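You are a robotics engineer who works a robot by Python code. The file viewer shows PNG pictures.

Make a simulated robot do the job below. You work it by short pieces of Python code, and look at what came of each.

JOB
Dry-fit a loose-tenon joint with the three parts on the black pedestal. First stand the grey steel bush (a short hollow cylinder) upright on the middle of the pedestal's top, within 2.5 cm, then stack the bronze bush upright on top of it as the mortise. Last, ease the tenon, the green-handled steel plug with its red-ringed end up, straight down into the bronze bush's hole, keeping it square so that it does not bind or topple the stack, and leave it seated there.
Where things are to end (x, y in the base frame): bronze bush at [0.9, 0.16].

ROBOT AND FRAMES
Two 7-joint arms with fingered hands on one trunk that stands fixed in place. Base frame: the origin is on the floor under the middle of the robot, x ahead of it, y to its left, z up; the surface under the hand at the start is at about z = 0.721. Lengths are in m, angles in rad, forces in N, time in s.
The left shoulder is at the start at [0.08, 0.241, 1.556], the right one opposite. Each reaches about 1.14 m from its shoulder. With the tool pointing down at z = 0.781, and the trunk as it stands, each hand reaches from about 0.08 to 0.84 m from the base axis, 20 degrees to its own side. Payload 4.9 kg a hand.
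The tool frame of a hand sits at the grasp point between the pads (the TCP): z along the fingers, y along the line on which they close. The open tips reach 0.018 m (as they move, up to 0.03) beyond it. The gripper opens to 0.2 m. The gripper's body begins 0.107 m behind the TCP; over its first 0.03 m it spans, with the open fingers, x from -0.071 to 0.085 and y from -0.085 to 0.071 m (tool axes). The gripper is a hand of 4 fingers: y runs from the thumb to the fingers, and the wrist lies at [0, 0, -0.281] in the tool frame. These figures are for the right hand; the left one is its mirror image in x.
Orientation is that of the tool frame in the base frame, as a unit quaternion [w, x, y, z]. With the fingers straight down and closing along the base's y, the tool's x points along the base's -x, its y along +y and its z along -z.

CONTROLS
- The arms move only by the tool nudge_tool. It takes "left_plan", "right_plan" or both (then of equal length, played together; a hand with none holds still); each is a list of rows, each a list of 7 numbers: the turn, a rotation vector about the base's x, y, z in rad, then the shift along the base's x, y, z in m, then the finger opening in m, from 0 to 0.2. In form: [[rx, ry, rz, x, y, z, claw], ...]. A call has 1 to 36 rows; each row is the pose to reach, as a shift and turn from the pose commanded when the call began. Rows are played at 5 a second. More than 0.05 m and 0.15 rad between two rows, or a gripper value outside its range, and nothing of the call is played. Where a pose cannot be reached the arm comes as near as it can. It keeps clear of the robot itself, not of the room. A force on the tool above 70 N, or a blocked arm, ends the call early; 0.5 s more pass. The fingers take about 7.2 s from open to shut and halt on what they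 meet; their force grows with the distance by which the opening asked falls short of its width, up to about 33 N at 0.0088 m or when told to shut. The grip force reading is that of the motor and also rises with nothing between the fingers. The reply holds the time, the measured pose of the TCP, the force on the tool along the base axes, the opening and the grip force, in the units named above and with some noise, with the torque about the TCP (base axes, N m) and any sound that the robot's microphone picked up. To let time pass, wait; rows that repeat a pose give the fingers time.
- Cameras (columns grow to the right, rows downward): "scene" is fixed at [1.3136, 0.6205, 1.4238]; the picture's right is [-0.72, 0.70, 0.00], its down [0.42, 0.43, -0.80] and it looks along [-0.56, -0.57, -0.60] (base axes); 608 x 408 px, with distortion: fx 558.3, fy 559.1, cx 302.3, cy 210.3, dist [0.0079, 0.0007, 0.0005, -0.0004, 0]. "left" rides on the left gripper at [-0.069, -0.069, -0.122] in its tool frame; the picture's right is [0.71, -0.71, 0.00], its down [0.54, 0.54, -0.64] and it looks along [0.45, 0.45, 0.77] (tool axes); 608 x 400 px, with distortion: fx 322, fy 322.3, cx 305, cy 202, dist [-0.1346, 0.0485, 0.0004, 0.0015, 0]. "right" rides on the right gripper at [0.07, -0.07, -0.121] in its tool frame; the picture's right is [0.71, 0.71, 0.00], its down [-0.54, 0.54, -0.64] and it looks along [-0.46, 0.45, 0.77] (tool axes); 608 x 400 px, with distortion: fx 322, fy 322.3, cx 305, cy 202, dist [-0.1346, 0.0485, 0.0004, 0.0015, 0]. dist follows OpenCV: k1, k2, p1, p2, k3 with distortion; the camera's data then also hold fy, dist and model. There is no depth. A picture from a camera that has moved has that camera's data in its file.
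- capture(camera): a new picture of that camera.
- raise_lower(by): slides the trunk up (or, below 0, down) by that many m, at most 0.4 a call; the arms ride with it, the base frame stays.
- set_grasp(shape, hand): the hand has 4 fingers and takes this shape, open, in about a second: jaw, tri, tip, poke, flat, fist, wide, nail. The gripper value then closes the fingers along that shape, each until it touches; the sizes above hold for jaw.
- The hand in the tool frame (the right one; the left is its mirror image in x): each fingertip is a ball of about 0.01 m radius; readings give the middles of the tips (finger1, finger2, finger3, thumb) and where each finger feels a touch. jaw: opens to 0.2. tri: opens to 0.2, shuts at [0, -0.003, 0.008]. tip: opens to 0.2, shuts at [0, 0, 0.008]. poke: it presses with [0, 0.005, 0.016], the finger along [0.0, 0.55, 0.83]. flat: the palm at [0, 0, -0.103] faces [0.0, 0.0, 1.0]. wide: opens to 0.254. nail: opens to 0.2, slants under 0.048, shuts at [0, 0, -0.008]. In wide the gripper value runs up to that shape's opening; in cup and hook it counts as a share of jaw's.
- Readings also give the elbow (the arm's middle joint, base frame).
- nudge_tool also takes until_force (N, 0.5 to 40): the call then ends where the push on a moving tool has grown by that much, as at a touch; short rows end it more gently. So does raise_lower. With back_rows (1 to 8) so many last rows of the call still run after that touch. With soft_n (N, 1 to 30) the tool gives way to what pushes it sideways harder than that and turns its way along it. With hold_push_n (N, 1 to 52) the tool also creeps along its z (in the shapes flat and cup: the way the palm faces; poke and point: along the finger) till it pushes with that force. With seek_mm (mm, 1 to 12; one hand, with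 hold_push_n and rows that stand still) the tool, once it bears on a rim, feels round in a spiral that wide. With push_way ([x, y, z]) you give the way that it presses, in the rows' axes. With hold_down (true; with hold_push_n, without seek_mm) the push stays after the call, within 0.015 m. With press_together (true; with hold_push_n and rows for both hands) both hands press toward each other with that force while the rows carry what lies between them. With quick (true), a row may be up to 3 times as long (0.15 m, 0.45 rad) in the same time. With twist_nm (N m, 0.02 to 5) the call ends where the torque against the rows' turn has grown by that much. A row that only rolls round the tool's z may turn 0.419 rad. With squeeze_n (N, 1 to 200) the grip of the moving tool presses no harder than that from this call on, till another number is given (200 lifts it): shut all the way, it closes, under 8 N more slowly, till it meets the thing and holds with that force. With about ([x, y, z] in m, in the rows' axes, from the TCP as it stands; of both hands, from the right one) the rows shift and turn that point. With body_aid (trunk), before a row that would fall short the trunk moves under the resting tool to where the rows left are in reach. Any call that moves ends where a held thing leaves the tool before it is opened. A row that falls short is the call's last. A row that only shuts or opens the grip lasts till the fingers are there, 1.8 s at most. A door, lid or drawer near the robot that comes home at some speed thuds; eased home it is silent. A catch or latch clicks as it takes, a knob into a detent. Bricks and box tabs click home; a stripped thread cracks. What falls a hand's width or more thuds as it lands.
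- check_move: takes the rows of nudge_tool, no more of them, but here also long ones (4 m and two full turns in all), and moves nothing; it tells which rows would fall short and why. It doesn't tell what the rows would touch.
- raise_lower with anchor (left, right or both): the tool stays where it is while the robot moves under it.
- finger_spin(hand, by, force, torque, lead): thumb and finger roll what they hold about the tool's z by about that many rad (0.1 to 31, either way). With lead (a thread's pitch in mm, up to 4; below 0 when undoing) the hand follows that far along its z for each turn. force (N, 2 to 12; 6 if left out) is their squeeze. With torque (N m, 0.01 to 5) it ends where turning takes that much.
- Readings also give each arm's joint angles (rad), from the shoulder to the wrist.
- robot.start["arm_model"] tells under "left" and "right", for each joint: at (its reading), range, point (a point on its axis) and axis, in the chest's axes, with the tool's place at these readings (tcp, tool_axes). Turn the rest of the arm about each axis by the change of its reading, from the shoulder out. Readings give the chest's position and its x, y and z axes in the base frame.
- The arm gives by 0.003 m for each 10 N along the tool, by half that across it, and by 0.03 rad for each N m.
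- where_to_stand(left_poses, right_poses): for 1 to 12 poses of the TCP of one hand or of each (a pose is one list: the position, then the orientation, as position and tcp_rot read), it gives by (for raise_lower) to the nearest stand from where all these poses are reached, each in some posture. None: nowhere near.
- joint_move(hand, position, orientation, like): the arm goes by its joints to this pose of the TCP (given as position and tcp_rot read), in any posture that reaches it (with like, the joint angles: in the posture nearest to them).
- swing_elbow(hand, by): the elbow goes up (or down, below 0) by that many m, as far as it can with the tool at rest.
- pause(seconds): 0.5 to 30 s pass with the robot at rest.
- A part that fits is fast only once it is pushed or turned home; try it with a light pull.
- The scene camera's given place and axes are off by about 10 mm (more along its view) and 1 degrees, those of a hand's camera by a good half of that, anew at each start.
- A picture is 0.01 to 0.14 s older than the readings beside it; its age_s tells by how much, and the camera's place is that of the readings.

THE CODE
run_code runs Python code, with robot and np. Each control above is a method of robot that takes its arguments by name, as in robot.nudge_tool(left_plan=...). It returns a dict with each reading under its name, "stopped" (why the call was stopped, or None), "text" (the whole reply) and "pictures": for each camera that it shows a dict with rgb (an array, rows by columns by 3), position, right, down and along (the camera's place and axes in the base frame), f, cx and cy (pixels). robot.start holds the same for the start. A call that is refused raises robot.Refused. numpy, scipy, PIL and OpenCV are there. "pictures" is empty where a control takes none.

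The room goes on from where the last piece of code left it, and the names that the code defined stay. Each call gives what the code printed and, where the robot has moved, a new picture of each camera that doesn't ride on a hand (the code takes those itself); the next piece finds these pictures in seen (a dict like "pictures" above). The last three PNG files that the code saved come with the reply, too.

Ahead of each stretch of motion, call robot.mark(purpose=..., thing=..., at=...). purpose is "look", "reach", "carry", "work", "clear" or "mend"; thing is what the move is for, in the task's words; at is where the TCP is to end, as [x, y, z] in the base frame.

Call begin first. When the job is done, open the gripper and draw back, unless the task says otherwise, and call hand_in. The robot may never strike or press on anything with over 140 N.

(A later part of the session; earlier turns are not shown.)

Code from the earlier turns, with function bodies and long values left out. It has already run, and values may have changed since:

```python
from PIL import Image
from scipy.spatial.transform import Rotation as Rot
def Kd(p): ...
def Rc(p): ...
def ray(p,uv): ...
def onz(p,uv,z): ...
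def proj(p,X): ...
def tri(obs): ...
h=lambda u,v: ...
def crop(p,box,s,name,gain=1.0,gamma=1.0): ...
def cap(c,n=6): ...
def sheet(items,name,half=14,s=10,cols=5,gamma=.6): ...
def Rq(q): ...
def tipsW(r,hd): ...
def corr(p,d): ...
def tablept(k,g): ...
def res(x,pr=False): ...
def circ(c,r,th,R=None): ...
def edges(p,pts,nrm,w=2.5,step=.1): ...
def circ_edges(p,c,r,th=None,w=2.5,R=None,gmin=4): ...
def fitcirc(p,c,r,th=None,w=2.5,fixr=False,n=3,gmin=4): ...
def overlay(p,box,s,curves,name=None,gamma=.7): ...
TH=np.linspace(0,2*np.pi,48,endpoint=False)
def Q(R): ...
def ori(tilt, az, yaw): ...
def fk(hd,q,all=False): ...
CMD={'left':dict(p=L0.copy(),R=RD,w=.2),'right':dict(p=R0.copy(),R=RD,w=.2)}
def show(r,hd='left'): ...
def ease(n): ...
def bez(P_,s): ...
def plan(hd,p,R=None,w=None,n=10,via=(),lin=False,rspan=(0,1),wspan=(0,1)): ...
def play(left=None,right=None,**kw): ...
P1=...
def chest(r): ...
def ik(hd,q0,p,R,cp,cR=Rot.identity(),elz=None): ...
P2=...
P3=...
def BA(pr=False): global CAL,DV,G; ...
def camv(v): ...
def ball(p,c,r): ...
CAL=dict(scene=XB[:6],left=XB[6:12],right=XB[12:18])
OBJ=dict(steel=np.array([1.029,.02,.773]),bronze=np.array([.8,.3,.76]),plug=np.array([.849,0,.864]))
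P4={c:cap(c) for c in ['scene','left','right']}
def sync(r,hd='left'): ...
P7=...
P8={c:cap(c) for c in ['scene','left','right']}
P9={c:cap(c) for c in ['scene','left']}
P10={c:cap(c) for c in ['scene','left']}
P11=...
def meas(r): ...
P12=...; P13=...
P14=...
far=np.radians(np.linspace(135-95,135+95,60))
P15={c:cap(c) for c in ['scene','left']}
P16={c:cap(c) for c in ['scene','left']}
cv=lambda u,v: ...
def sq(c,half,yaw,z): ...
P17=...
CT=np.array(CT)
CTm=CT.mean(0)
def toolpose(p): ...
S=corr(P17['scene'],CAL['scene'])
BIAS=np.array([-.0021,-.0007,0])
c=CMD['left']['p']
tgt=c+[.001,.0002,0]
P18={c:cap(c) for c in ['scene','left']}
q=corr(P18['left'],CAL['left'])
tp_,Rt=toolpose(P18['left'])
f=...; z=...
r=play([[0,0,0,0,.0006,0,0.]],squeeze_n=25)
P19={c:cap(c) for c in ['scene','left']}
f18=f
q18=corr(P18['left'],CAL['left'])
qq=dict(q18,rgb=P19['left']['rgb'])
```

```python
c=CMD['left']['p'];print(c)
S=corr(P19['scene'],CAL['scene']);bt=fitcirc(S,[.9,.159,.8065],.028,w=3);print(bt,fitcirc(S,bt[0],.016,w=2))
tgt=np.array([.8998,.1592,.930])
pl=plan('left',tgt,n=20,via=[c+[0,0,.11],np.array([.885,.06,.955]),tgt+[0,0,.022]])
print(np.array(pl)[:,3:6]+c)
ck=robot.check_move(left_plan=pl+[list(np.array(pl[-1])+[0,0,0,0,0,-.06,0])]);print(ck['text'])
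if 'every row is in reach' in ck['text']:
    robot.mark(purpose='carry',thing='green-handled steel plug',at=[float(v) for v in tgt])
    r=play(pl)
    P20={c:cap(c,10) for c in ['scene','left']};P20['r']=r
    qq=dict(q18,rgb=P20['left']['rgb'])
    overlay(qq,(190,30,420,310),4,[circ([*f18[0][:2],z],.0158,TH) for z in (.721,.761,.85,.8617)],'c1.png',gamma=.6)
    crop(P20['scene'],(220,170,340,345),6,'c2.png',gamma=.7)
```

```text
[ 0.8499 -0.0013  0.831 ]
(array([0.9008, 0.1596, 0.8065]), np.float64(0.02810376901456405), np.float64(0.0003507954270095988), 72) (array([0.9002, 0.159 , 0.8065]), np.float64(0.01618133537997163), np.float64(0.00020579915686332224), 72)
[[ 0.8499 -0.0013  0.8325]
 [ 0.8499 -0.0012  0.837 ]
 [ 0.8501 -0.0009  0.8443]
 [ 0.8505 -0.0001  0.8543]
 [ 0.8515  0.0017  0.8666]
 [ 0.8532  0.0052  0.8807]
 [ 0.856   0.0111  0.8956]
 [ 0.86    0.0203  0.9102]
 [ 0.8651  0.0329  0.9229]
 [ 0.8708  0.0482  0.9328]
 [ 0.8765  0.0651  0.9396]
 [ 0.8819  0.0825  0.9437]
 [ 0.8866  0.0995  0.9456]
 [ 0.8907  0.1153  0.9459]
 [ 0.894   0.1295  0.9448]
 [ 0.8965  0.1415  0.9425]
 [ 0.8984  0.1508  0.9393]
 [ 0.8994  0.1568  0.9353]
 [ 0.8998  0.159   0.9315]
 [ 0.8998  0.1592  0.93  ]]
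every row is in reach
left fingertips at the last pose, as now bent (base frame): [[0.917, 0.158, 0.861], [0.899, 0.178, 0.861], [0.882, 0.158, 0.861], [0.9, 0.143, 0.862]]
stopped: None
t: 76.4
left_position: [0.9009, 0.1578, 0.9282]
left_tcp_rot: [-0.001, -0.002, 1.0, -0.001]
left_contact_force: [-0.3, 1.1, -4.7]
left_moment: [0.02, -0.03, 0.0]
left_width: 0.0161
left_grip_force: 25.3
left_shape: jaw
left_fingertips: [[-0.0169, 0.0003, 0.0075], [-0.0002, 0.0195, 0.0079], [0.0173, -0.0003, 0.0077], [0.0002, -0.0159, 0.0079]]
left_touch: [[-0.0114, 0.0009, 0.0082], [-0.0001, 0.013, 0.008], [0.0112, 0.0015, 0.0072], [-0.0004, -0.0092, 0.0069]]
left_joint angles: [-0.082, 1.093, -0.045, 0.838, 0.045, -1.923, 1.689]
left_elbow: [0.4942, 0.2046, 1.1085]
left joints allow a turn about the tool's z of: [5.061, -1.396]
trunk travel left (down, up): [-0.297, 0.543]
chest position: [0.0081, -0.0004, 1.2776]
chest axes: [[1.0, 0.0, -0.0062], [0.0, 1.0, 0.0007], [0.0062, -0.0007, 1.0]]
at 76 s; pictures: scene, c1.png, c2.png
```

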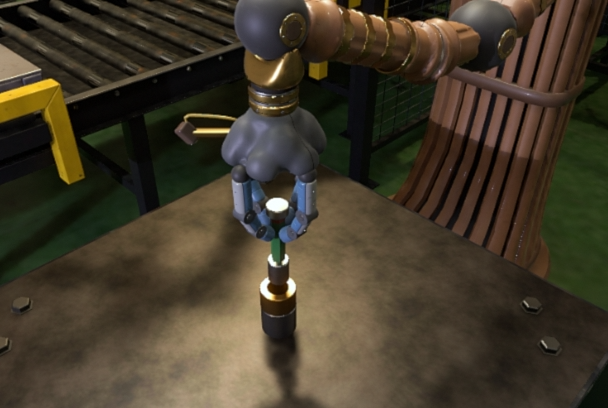

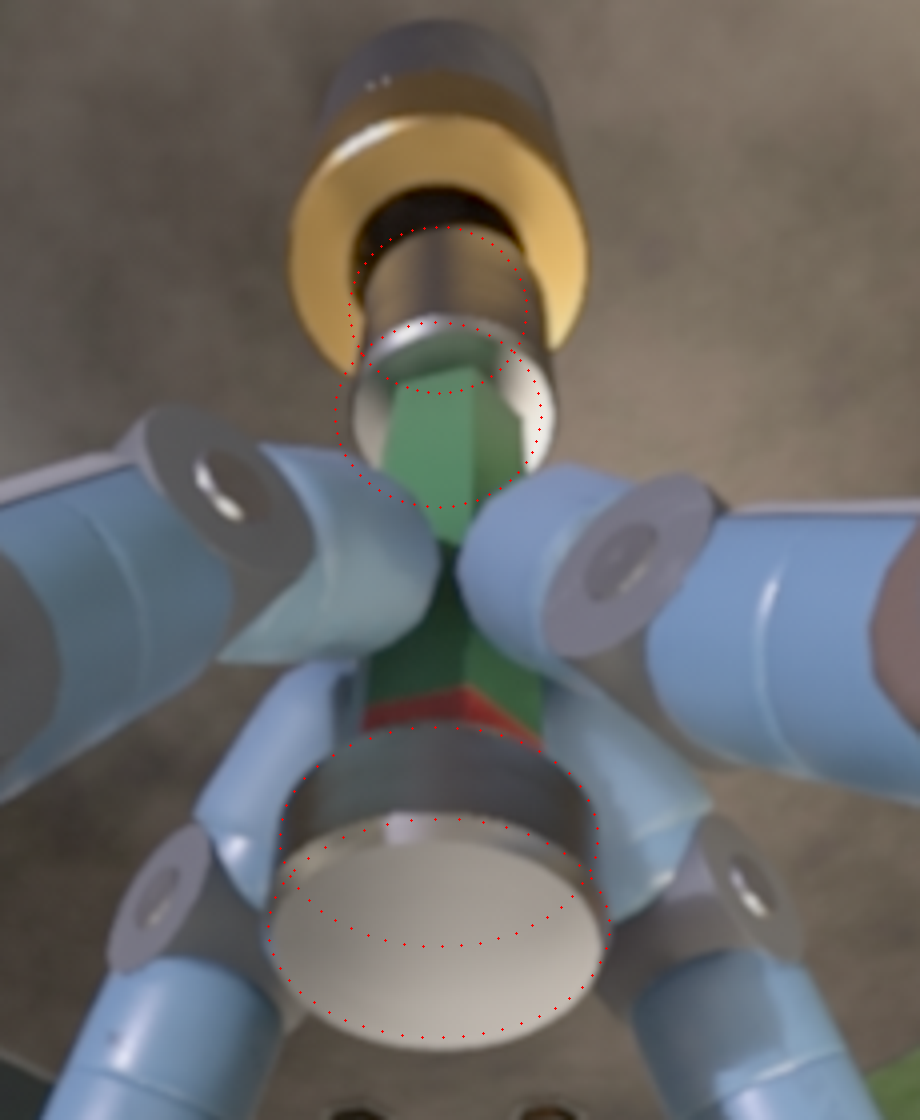

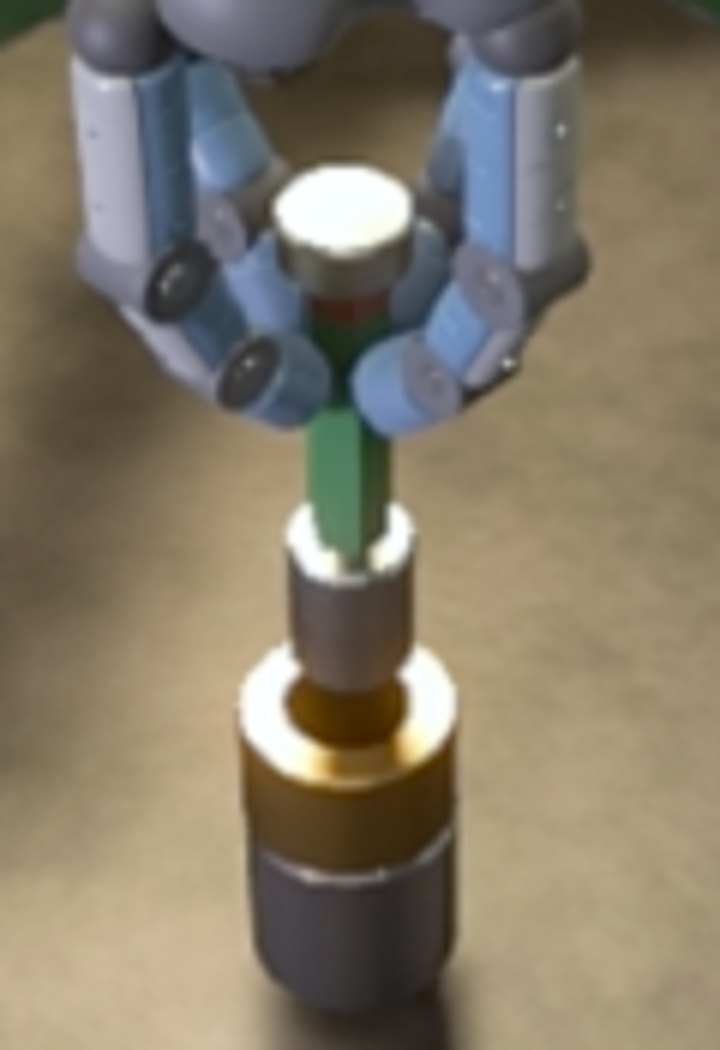

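```python
def latdir(p,c):
    v=np.array(c)-p['position'];n=np.array([v[1],-v[0],0]);return n/np.linalg.norm(n)
def sil(p,c,zs,r,w,n):
    out=[]
    for z in zs:
        c0=np.array([c[0],c[1],z]);e=[]
        for sg in (-1,1):
            a=proj(p,c0+sg*r*n);b=proj(p,c0+sg*r*n+.001*n);t=b-a;k=np.linalg.norm(t);u,g,ok=edges(p,a,t/k,w)
            e.append(sg*r+((u-a)@(t/k).T)[0,0]/k*.001 if ok[0] else np.nan)
        out.append([z,c0@n+(e[0]+e[1])/2,(e[1]-e[0])/2])
    return np.array(out)
def plugfit(p,zb,c,w,ring=True,zs=(.012,.038),guess=(0,0)):
    n=latdir(p,[*c,zb]);ref=np.r_[c,0]@n
    if ring:
        v=p['position'][:2]-c;a=np.arctan2(v[1],v[0])
        b=fitcirc(p,[*c,.806],.028,th=a+np.radians(np.r_[np.linspace(-125,-55,25),np.linspace(55,125,25)]),w=w);ref=b[0]@n;print(' bronze',b)
    t=fitcirc(p,[*c,zb+.141],.0152,w=w*2 if w>3 else w);print(' cap',t)
    s=sil(p,np.array(c)+guess,zb+np.linspace(*zs,14),.016,w*.7,n);m=np.nanmedian(s,0)
    print(' n',n,'go lat',(s[:,1]-ref)*1e3,'r',m[2])
    sl=(t[0]@n-m[1])/(zb+.141-m[0]);tip=m[1]+sl*(zb-m[0])-ref
    print(' lean %.4f tip offset %.2f mm'%(sl,tip*1e3));return n,sl,tip
print('ref hand');a0=plugfit(corr(P18['left'],CAL['left']),.7215,f18[0][:2],4,False)
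print('ref scene');b0=plugfit(corr(P18['scene'],CAL['scene']),.721,OBJ['plug'][:2],2.5,False)
print('hand');a1=plugfit(corr(P20['left'],CAL['left']),.8212,np.array([.9,.1595]),4,guess=(-.0015,-.0015))
print('scene');b1=plugfit(corr(P20['scene'],CAL['scene']),.8212,np.array([.9,.1595]),2.5)
```

```text
ref hand
 cap (array([ 0.849 , -0.0012,  0.8625]), np.float64(0.015138798768608087), np.float64(4.140717747406781e-05), 72)
 n [0.721 0.693 0.   ] go lat [    nan     nan     nan     nan     nan  0.0671     nan -0.3881 -0.3853 -0.3506 -0.3162 -0.3453 -0.3737 -0.4016] r 0.015308419618246867
 lean 0.0031 tip offset -0.44 mm
ref scene
 cap (array([ 0.849 , -0.0009,  0.862 ]), np.float64(0.015602012569286157), np.float64(0.00030458648264739853), 72)
 n [-0.8002  0.5998  0.    ] go lat [0.5407 0.3594 0.2685 0.3579 0.2678 0.357  0.446     nan    nan    nan    nan 0.3481 0.2603 0.3501] r 0.01537151229748694
 lean 0.0017 tip offset 0.31 mm
hand
 bronze (array([0.8992, 0.1597, 0.806 ]), np.float64(0.027570640130530087), np.float64(8.305885447284361e-05), 49)
 cap (array([0.8983, 0.1616, 0.9622]), np.float64(0.016846735535493984), np.float64(0.0002275272512474516), 59)
 n [0.7214 0.6925 0.    ] go lat [-2.9438 -2.901  -2.8587 -2.7503 -2.6436 -2.7351 -2.7274     nan -1.4303 -1.5915 -1.5929     nan     nan -2.3029] r 0.01563595569136094
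 lean 0.0293 tip offset -3.46 mm
scene
 bronze (array([0.8997, 0.1585, 0.806 ]), np.float64(0.027481542368105467), np.float64(0.00015452403765677664), 50)
 cap (array([0.8977, 0.16  , 0.9622]), np.float64(0.01556879716216788), np.float64(0.00022383278728170444), 72)
 n [-0.7422  0.6702  0.    ] go lat [1.5585 1.4822 1.4807 1.5537 1.6267 1.625  1.6233 1.6216 1.6938 1.7661 1.8382 0.2845 0.6542    nan] r 0.015628485189423728
 lean 0.0076 tip offset 1.43 mm
at 76 s; pictures: none, as the robot has not moved
```

```python
robot.mark(purpose='carry',thing='green-handled steel plug',at=[.902,.157,.918])
c=CMD['left']['p']
r=play(plan('left',c+[.0017,-.0012,-.010],Rot.from_rotvec([.0206,-.0128,0])*CMD['left']['R'],n=6))
P21={c:cap(c,10) for c in ['scene','left']};P21['r']=r
zb=(r['left_position'][2]+toolpose(P21['left'])[0][2])/2-.107;print(zb)
print('hand');a1=plugfit(corr(P21['left'],CAL['left']),zb,np.array([.8995,.1595]),4)
print('scene');b1=plugfit(corr(P21['scene'],CAL['scene']),zb,np.array([.9,.159]),2.5)
overlay(corr(P21['left'],CAL['left']),(190,30,420,310),4,[circ([.8995,.1595,z],.016,TH) for z in (.806,zb,zb+.04,zb+.14)]+[circ([.8995,.1595,.806],.028,TH)],'c1.png',gamma=.6)
crop(P21['scene'],(220,170,340,345),6,'c2.png',gamma=.7);crop(P21['left'],(250,30,355,150),9,'c3.png',gamma=.6)
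```

```text
stopped: None
t: 77.9
left_position: [0.9017, 0.1579, 0.9185]
left_tcp_rot: [0.007, -0.002, 1.0, 0.011]
left_contact_force: [-1.2, 0.4, -3.7]
left_moment: [0.0, -0.03, -0.01]
left_width: 0.0161
left_grip_force: 24.9
left_shape: jaw
left_fingertips: [[-0.0169, 0.0003, 0.0075], [-0.0002, 0.0195, 0.0079], [0.0173, -0.0003, 0.0077], [0.0002, -0.0159, 0.0079]]
left_touch: [[-0.0111, 0.0017, 0.008], [0.0001, 0.0121, 0.0084], [0.0111, 0.0004, 0.008], [0.0001, -0.0094, 0.0069]]
left_joint angles: [-0.086, 1.08, -0.056, 0.838, 0.03, -1.901, 1.695]
left_elbow: [0.4914, 0.2037, 1.1033]
left joints allow a turn about the tool's z of: [5.061, -1.396]
trunk travel left (down, up): [-0.297, 0.543]
chest position: [0.008, -0.0004, 1.2776]
chest axes: [[1.0, 0.0, -0.0061], [0.0, 1.0, 0.0008], [0.0061, -0.0008, 1.0]]

0.8120901363195832
hand
 bronze (array([0.9003, 0.1596, 0.806 ]), np.float64(0.027622644314672765), np.float64(8.19865051119497e-05), 50)
 cap (array([0.9004, 0.162 , 0.9531]), np.float64(0.015494180196187632), np.float64(4.8143562821694255e-05), 71)
 n [0.7193 0.6947 0.    ] go lat [   nan    nan    nan    nan    nan    nan    nan    nan 0.7969 0.8821    nan    nan    nan    nan] r 0.015792471820468584
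 lean 0.0076 tip offset 0.65 mm
scene
 bronze (array([0.8997, 0.1585, 0.806 ]), np.float64(0.027483230984612236), np.float64(0.0001407016521098852), 50)
 cap (array([0.8998, 0.1591, 0.9531]), np.float64(0.015313297736184988), np.float64(0.00014361092723678796), 71)
 n [-0.7426  0.6698  0.    ] go lat [-0.523  -0.3715 -0.2952 -0.2197 -0.2193 -0.1441 -0.1438 -0.069  -0.0684     nan     nan  0.0766  0.0775 -0.2175] r 0.015663136291132265
 lean 0.0038 tip offset -0.28 mm
at 78 s; pictures: scene, c1.png, c2.png, c3.png
```

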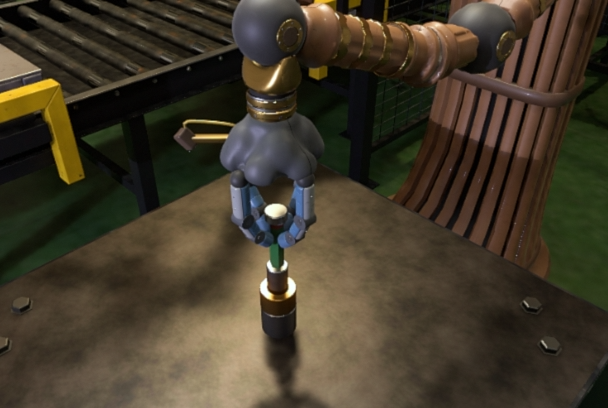

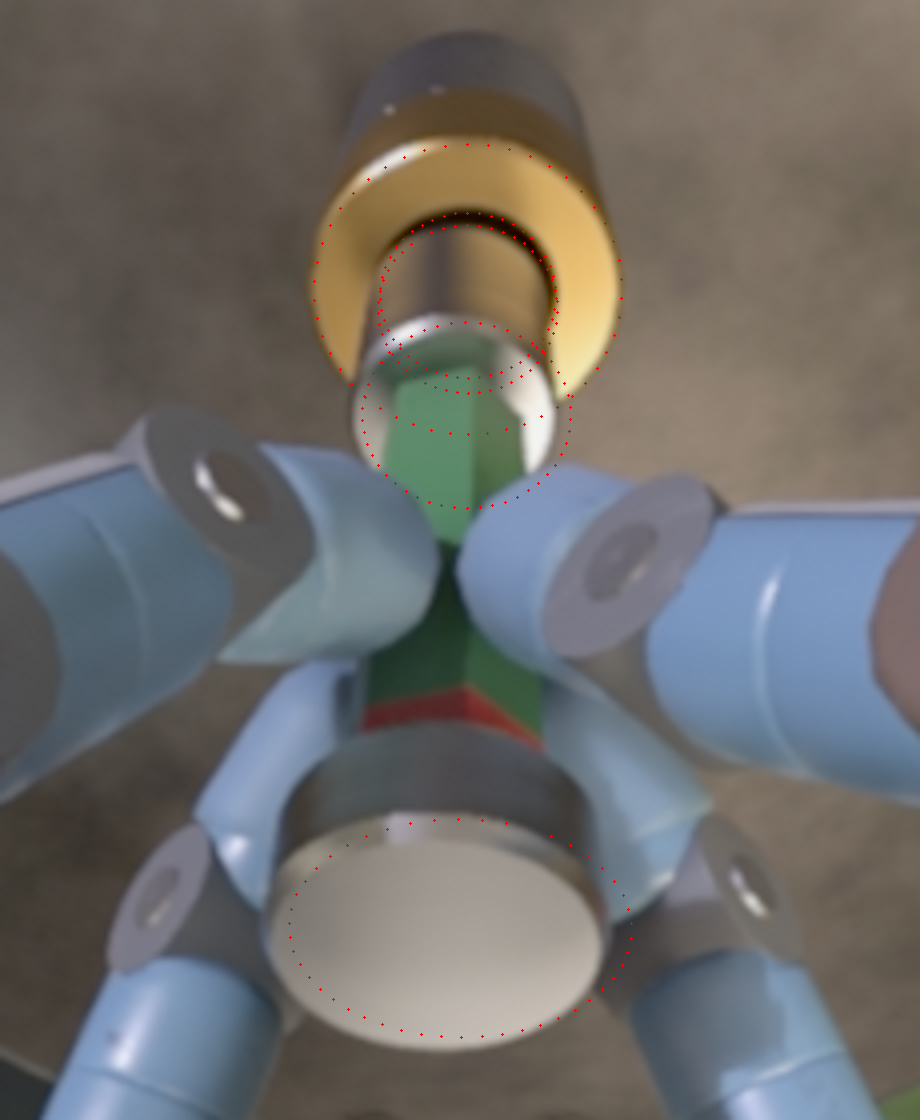

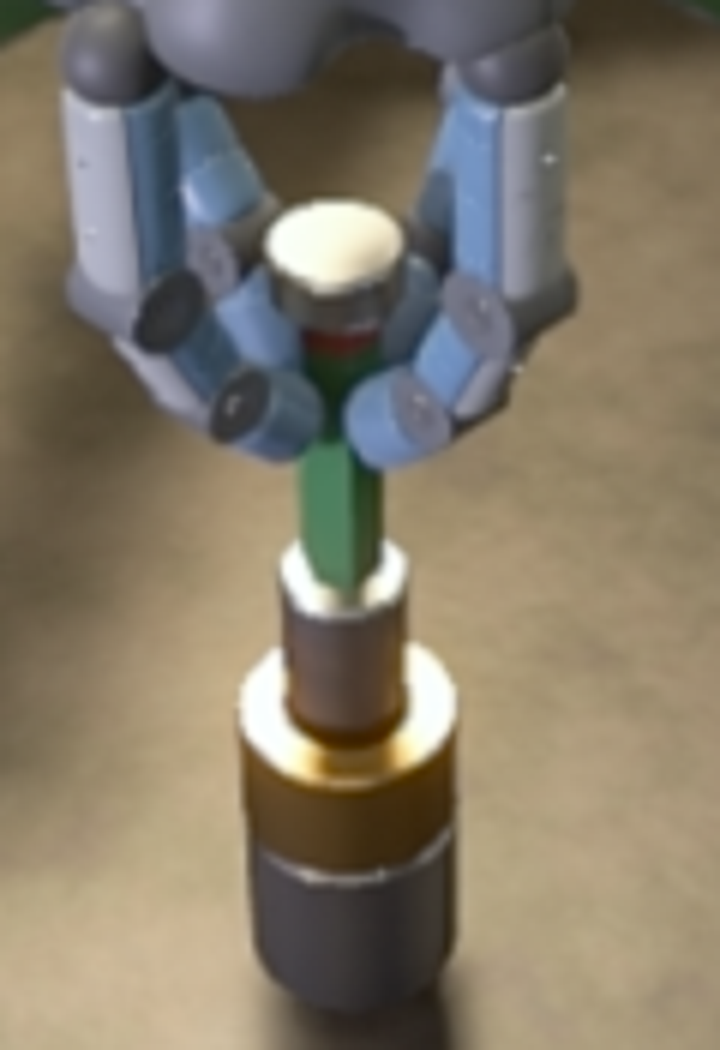

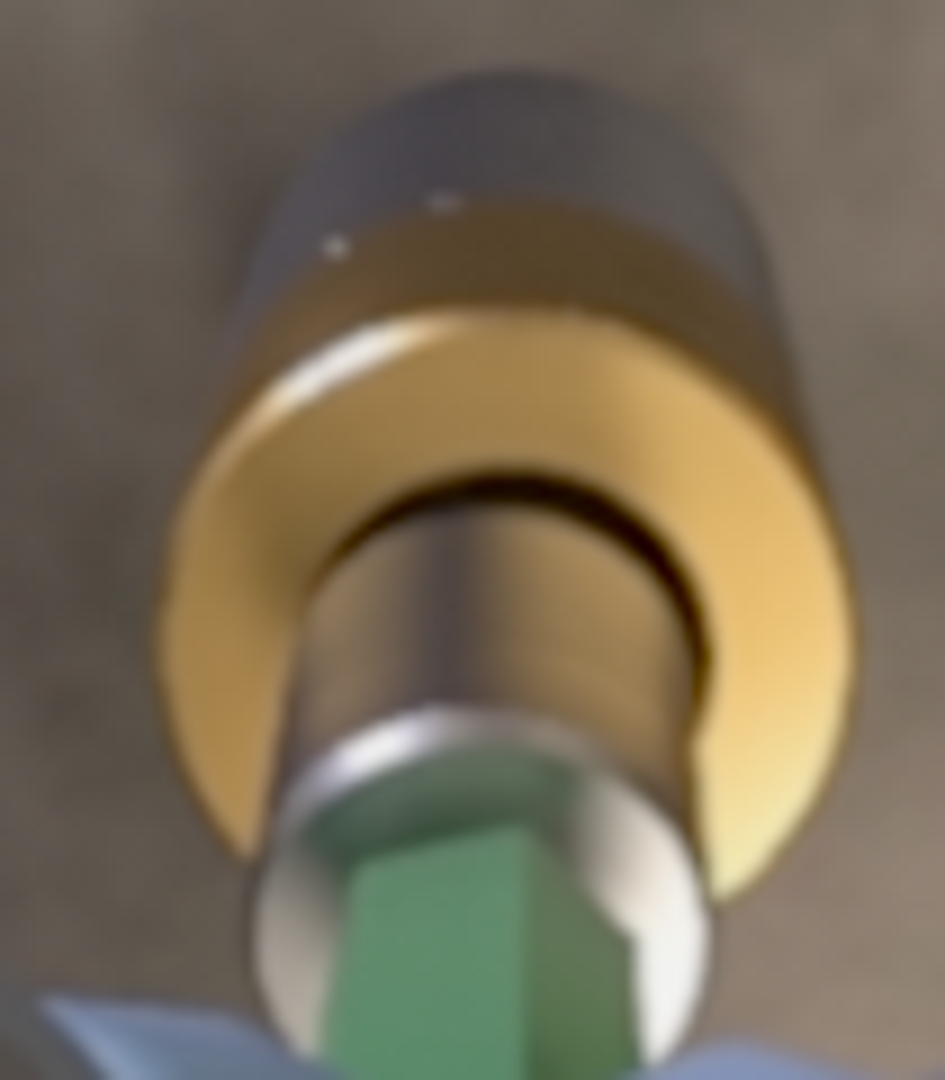

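```python
robot.mark(purpose='work',thing='green-handled steel plug',at=[.901,.157,.878])
zs=[.001,.0025,.004,.005,.006,.007,.008,.009,.010,.012,.014,.016,.018]
rows=[[*(np.array([.0055,-.0014,0,-.00087,-.00087])*min(1,(i+1)/2)),-z,0.] for i,z in enumerate(zs)]
cb=dict(CMD['left'])
r=play(rows,until_force=5)
P22={c:cap(c,8) for c in ['scene','left']};P22['r']=r
crop(P22['left'],(190,30,420,310),4,'c1.png',gamma=.6);crop(P22['scene'],(220,170,340,345),6,'c2.png',gamma=.7)
```

```text
stopped: stopped in row 11 (left hand): the force on the tool changed by as much as was asked; the commanded pose now lies on the row's line, as far along as the tool got
t: 80.6
left_position: [0.9014, 0.1573, 0.9105]
left_tcp_rot: [0.007, -0.001, 1.0, 0.011]
left_contact_force: [0.5, -0.1, -2.4]
left_moment: [0.01, -0.05, 0.01]
left_width: 0.0163
left_grip_force: 24.8
left_shape: jaw
left_fingertips: [[-0.0169, 0.0003, 0.0075], [-0.0002, 0.0195, 0.0079], [0.0174, -0.0001, 0.0078], [0.0002, -0.0159, 0.0079]]
left_touch: [[-0.0111, 0.0014, 0.0078], [0.0005, 0.0144, 0.0079], [0.0111, 0.0009, 0.007], [0.0006, -0.0091, 0.0062]]
left_joint angles: [-0.087, 1.066, -0.056, 0.846, 0.028, -1.894, 1.695]
left_elbow: [0.4903, 0.2022, 1.0972]
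left joints allow a turn about the tool's z of: [5.061, -1.396]
trunk travel left (down, up): [-0.296, 0.544]
chest position: [0.0079, -0.0004, 1.2775]
chest axes: [[1.0, 0.0, -0.0061], [0.0, 1.0, 0.0008], [0.0061, -0.0008, 1.0]]
stopped in row 11 (left hand): the force on the tool changed by as much as was asked; the commanded pose now lies on the row's line, as far along as the tool got
at 81 s; pictures: scene, c1.png, c2.png
```

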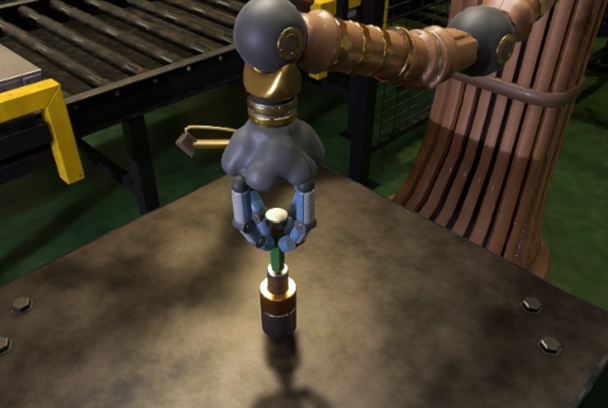

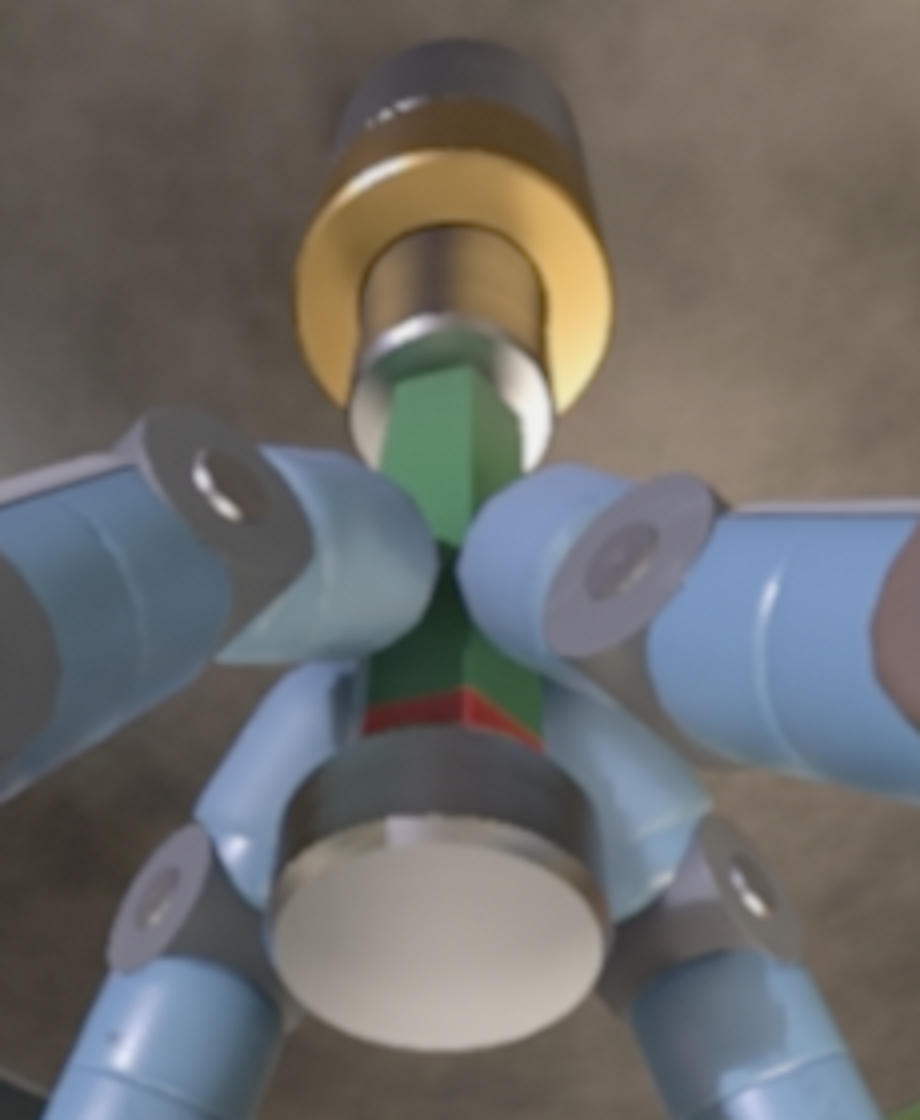

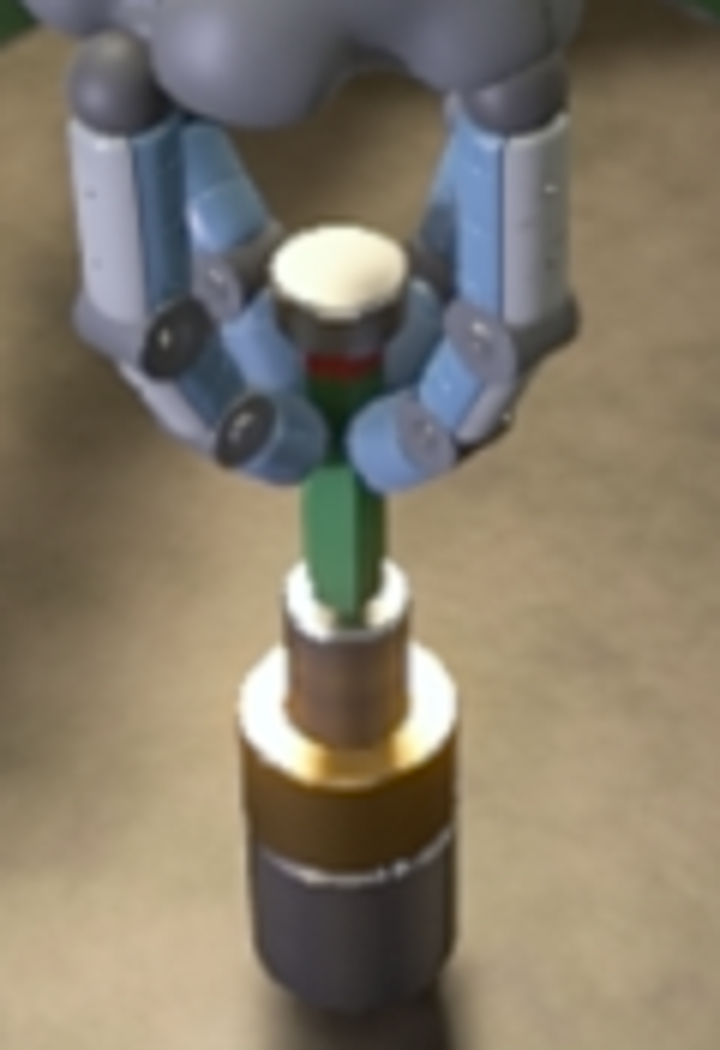

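```python
def leanfit(Pn,zb):
    out=[]
    for cam,w in [('left',4),('scene',2.5)]:
        p=corr(Pn[cam],CAL[cam]);c=np.array([.8998,.1592]);n=latdir(p,[*c,zb]);v=p['position'][:2]-c;a=np.arctan2(v[1],v[0])
        side=a+np.radians(np.r_[np.linspace(-120,-60,25),np.linspace(60,120,25)])
        b=fitcirc(p,[*c,.806],.028,th=side,w=w)
        t=fitcirc(p,onz(p,(190+438/4,30+945/4),zb+.141) if cam=='left' else [*c,zb+.141],.0152,w=3)
        sl=(t[0]-b[0])@n/(zb+.141-.806);print(cam,'bronze',b[:2],'cap',t[:3],'lean %.4f'%sl);out.append((n[:2],sl))
    L=np.linalg.solve(np.array([o[0] for o in out]),[o[1] for o in out]);print('lean xy',L);return L
zb=(r['left_position'][2]+toolpose(P22['left'])[0][2])/2-.107;print(zb,toolpose(P22['left'])[0],Q(toolpose(P22['left'])[1]),Q(toolpose(P21['left'])[1]))
L=leanfit(P22,zb)
a=crop(P21['scene'],(250,250,310,345),10,None,gamma=.7);b=crop(P22['scene'],(250,250,310,345),10,None,gamma=.7)
im=Image.new('RGB',(1200,950));im.paste(a,(0,0));im.paste(b,(600,0));im.save('c1.png')
crop(P22['left'],(250,30,355,150),9,'c3.png',gamma=.6)
```

```text
0.8036190941309105 [0.9007 0.1566 0.9107] [0.006797284720554105, -0.0005606987050604252, 0.9999309334510156, 0.009571356495853669] [0.005628920176975791, -0.0011130363078228345, 0.9999387502760197, 0.009464254025045249]
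left bronze (array([0.9003, 0.1582, 0.806 ]), np.float64(0.02757694136772227)) cap (array([0.8983, 0.1593, 0.9446]), np.float64(0.015351989480477645), np.float64(4.615448561029814e-05)) lean -0.0059
scene bronze (array([0.8997, 0.1585, 0.806 ]), np.float64(0.027522811346254863)) cap (array([0.898 , 0.1583, 0.9446]), np.float64(0.015260511220396839), np.float64(0.00018341507215161902)) lean 0.0083
lean xy [-0.0095  0.0018]
at 81 s; pictures: c1.png, c3.png
```

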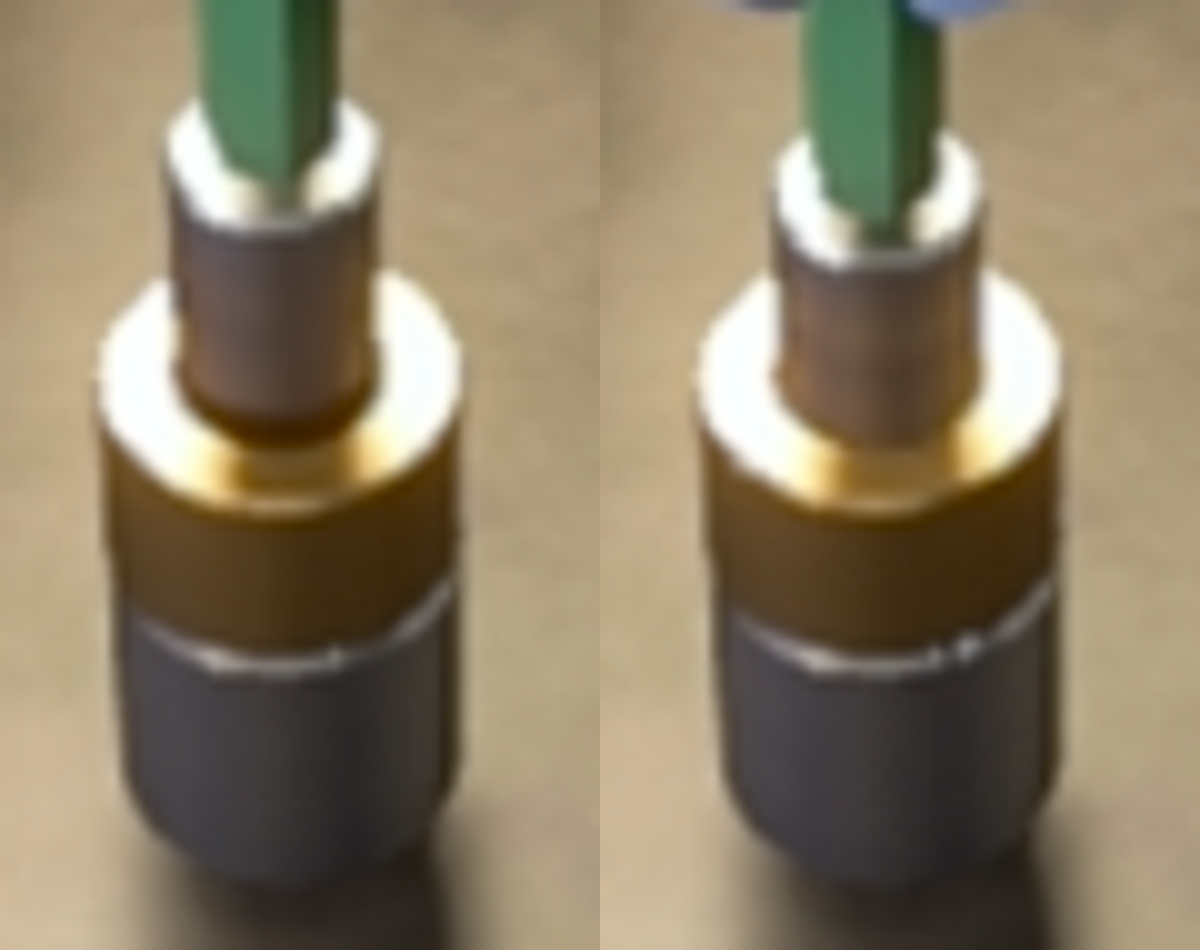

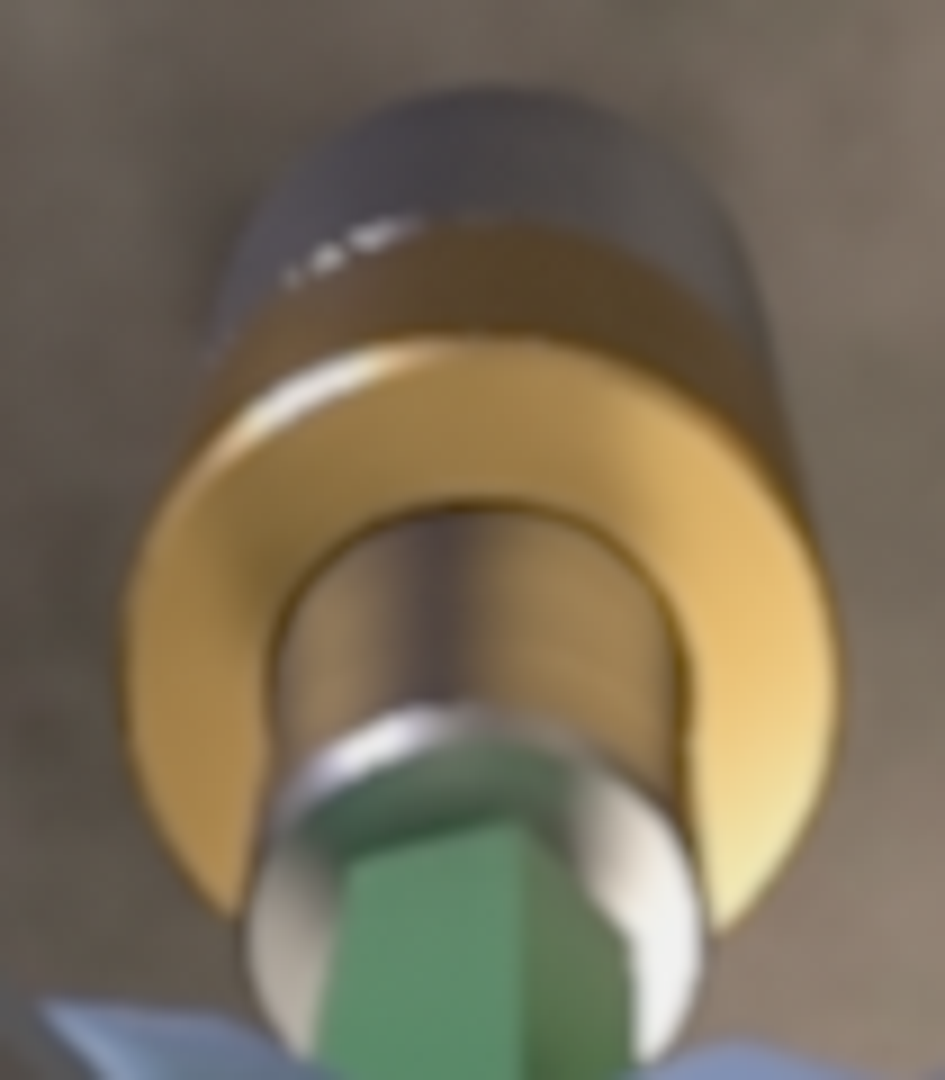

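```python
robot.mark(purpose='work',thing='green-handled steel plug',at=[.902,.157,.878])
zs=[0,0,.0005,.001,.002,.003,.004,.005,.006,.007,.008,.009,.010,.011,.012]
rows=[[0,0,0,.0010*min(1,(i+1)/2),-.0001,-z,0.] for i,z in enumerate(zs)]
r=play(rows,until_force=8)
P23={c:cap(c,8) for c in ['scene','left']};P23['r']=r
zb=(r['left_position'][2]+toolpose(P23['left'])[0][2])/2-.107;print(zb);L=leanfit(P23,zb)
crop(P23['left'],(190,30,420,310),4,'c1.png',gamma=.6);crop(P23['scene'],(220,170,340,345),6,'c2.png',gamma=.7)
```

```text
stopped: stopped in row 12 (left hand): the force on the tool changed by as much as was asked; the commanded pose now lies on the row's line, as far along as the tool got
t: 83.6
left_position: [0.9025, 0.1582, 0.9052]
left_tcp_rot: [0.006, -0.002, 1.0, 0.01]
left_contact_force: [0.5, -0.1, -1.8]
left_moment: [-0.02, -0.02, 0.02]
left_width: 0.0163
left_grip_force: 25.0
left_shape: jaw
left_fingertips: [[-0.0169, 0.0003, 0.0075], [-0.0002, 0.0195, 0.0079], [0.0174, -0.0001, 0.0078], [0.0002, -0.0159, 0.0079]]
left_touch: [[-0.0107, 0.0013, 0.0093], [0.0003, 0.013, 0.0078], [0.0106, 0.0013, 0.0076], [-0.0002, -0.0084, 0.007]]
left_joint angles: [-0.089, 1.068, -0.054, 0.831, 0.026, -1.88, 1.695]
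left_elbow: [0.4914, 0.2045, 1.0995]
left joints allow a turn about the tool's z of: [5.061, -1.396]
trunk travel left (down, up): [-0.296, 0.544]
chest position: [0.0079, -0.0004, 1.2775]
chest axes: [[1.0, 0.0, -0.006], [0.0, 1.0, 0.0008], [0.006, -0.0008, 1.0]]
stopped in row 12 (left hand): the force on the tool changed by as much as was asked; the commanded pose now lies on the row's line, as far along as the tool got

0.7980530833983854
left bronze (array([0.901 , 0.1587, 0.806 ]), np.float64(0.027485186065182104)) cap (array([0.9003, 0.1592, 0.9391]), np.float64(0.015375642544885257), np.float64(5.530401216113229e-05)) lean -0.0012
scene bronze (array([0.8998, 0.158 , 0.806 ]), np.float64(0.027500379336865208)) cap (array([0.8995, 0.1575, 0.9391]), np.float64(0.01537780359345479), np.float64(0.00018198781742744495)) lean -0.0011
lean xy [-0.0001 -0.0017]
at 84 s; pictures: scene, c1.png, c2.png
```

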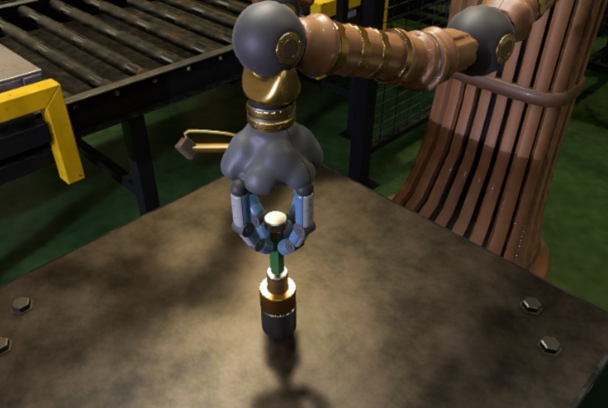

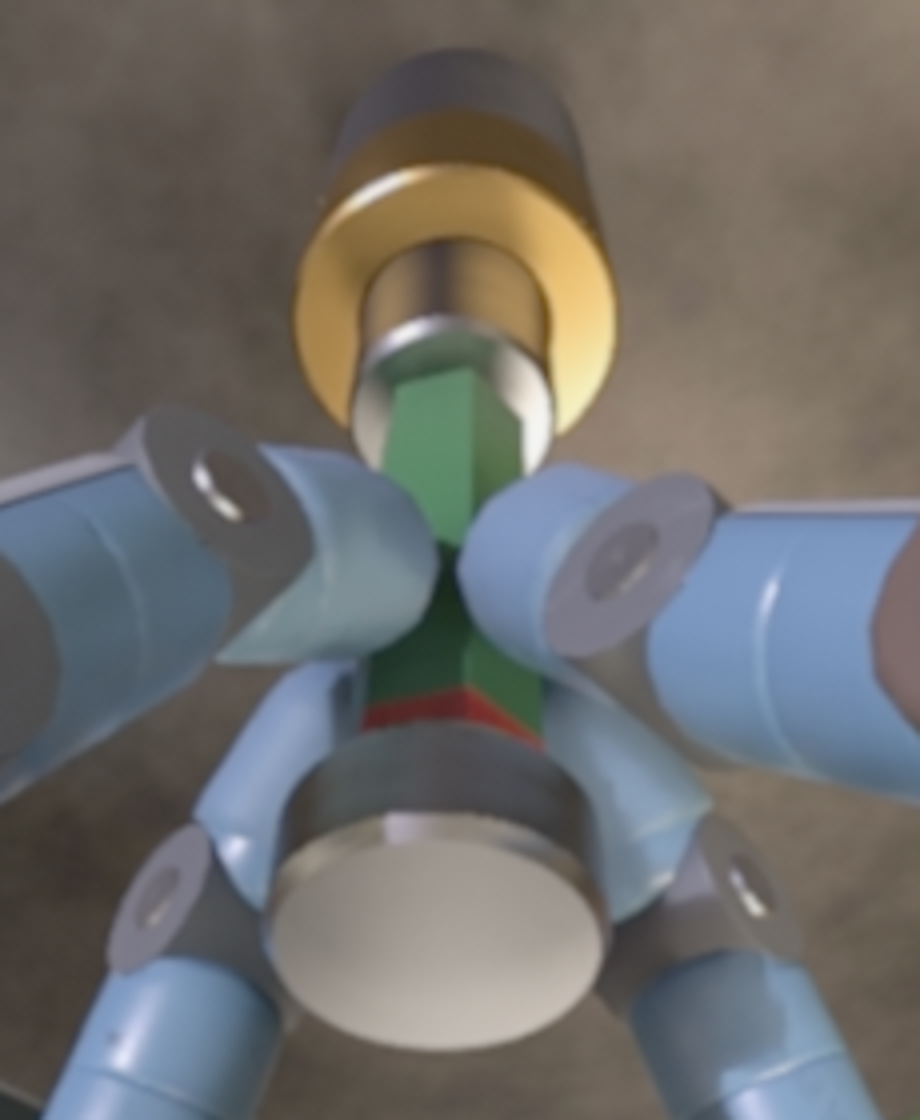

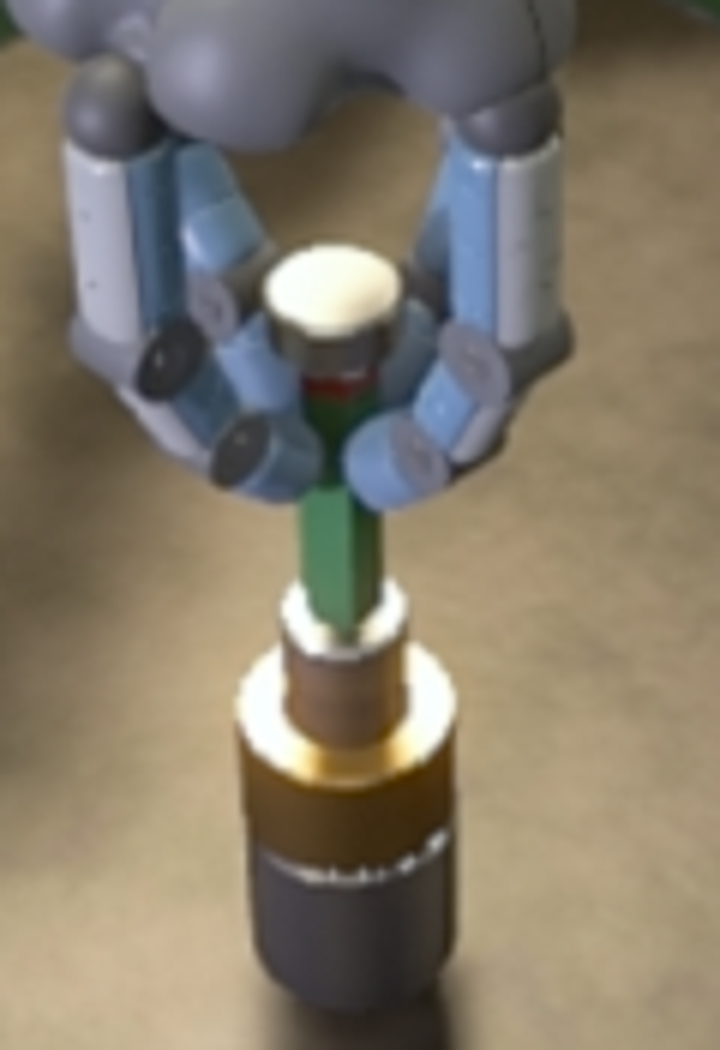

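```python
robot.mark(purpose='work',thing='green-handled steel plug',at=[.902,.158,.878])
rows=[[0,0,0,0,.0002,-z,0.] for z in np.arange(1,27)*.001]
r=play(rows,until_force=14)
P24={c:cap(c,8) for c in ['scene','left']};P24['r']=r
zb=(r['left_position'][2]+toolpose(P24['left'])[0][2])/2-.107;print(zb);L=leanfit(P24,zb)
crop(P24['left'],(190,30,420,310),4,'c1.png',gamma=.6);crop(P24['scene'],(220,170,340,345),6,'c2.png',gamma=.7)
```

```text
stopped: None
t: 89.1
left_position: [0.9018, 0.1588, 0.8795]
left_tcp_rot: [0.007, -0.001, 1.0, 0.011]
left_contact_force: [0.4, 0.1, -2.8]
left_moment: [0.01, -0.03, 0.04]
left_width: 0.0164
left_grip_force: 25.3
left_shape: jaw
left_fingertips: [[-0.0169, 0.0003, 0.0075], [-0.0002, 0.0195, 0.0079], [0.018, -0.0005, 0.0081], [0.0002, -0.0159, 0.0079]]
left_touch: [[-0.011, 0.0006, 0.0086], [0.0004, 0.0128, 0.0079], [0.0115, 0.0004, 0.0083], [0.0011, -0.009, 0.0071]]
left_joint angles: [-0.089, 1.047, -0.052, 0.808, 0.024, -1.838, 1.693]
left_elbow: [0.4843, 0.2035, 1.0898]
left joints allow a turn about the tool's z of: [4.887, -1.396]
trunk travel left (down, up): [-0.296, 0.544]
chest position: [0.0079, -0.0003, 1.2776]
chest axes: [[1.0, 0.0002, -0.006], [-0.0002, 1.0, 0.0007], [0.006, -0.0007, 1.0]]

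0.7730198944842577
left bronze (array([0.8999, 0.1581, 0.806 ]), np.float64(0.02763332581422595)) cap (array([0.8987, 0.1595, 0.914 ]), np.float64(0.015464004107888488), np.float64(4.714541237551759e-05)) lean 0.0003
scene bronze (array([0.8997, 0.158 , 0.806 ]), np.float64(0.02751943787846296)) cap (array([0.8996, 0.1585, 0.914 ]), np.float64(0.01546188131289103), np.float64(0.00018468295879453707)) lean 0.0036
lean xy [-0.0023  0.0029]
at 89 s; pictures: scene, c1.png, c2.png
```

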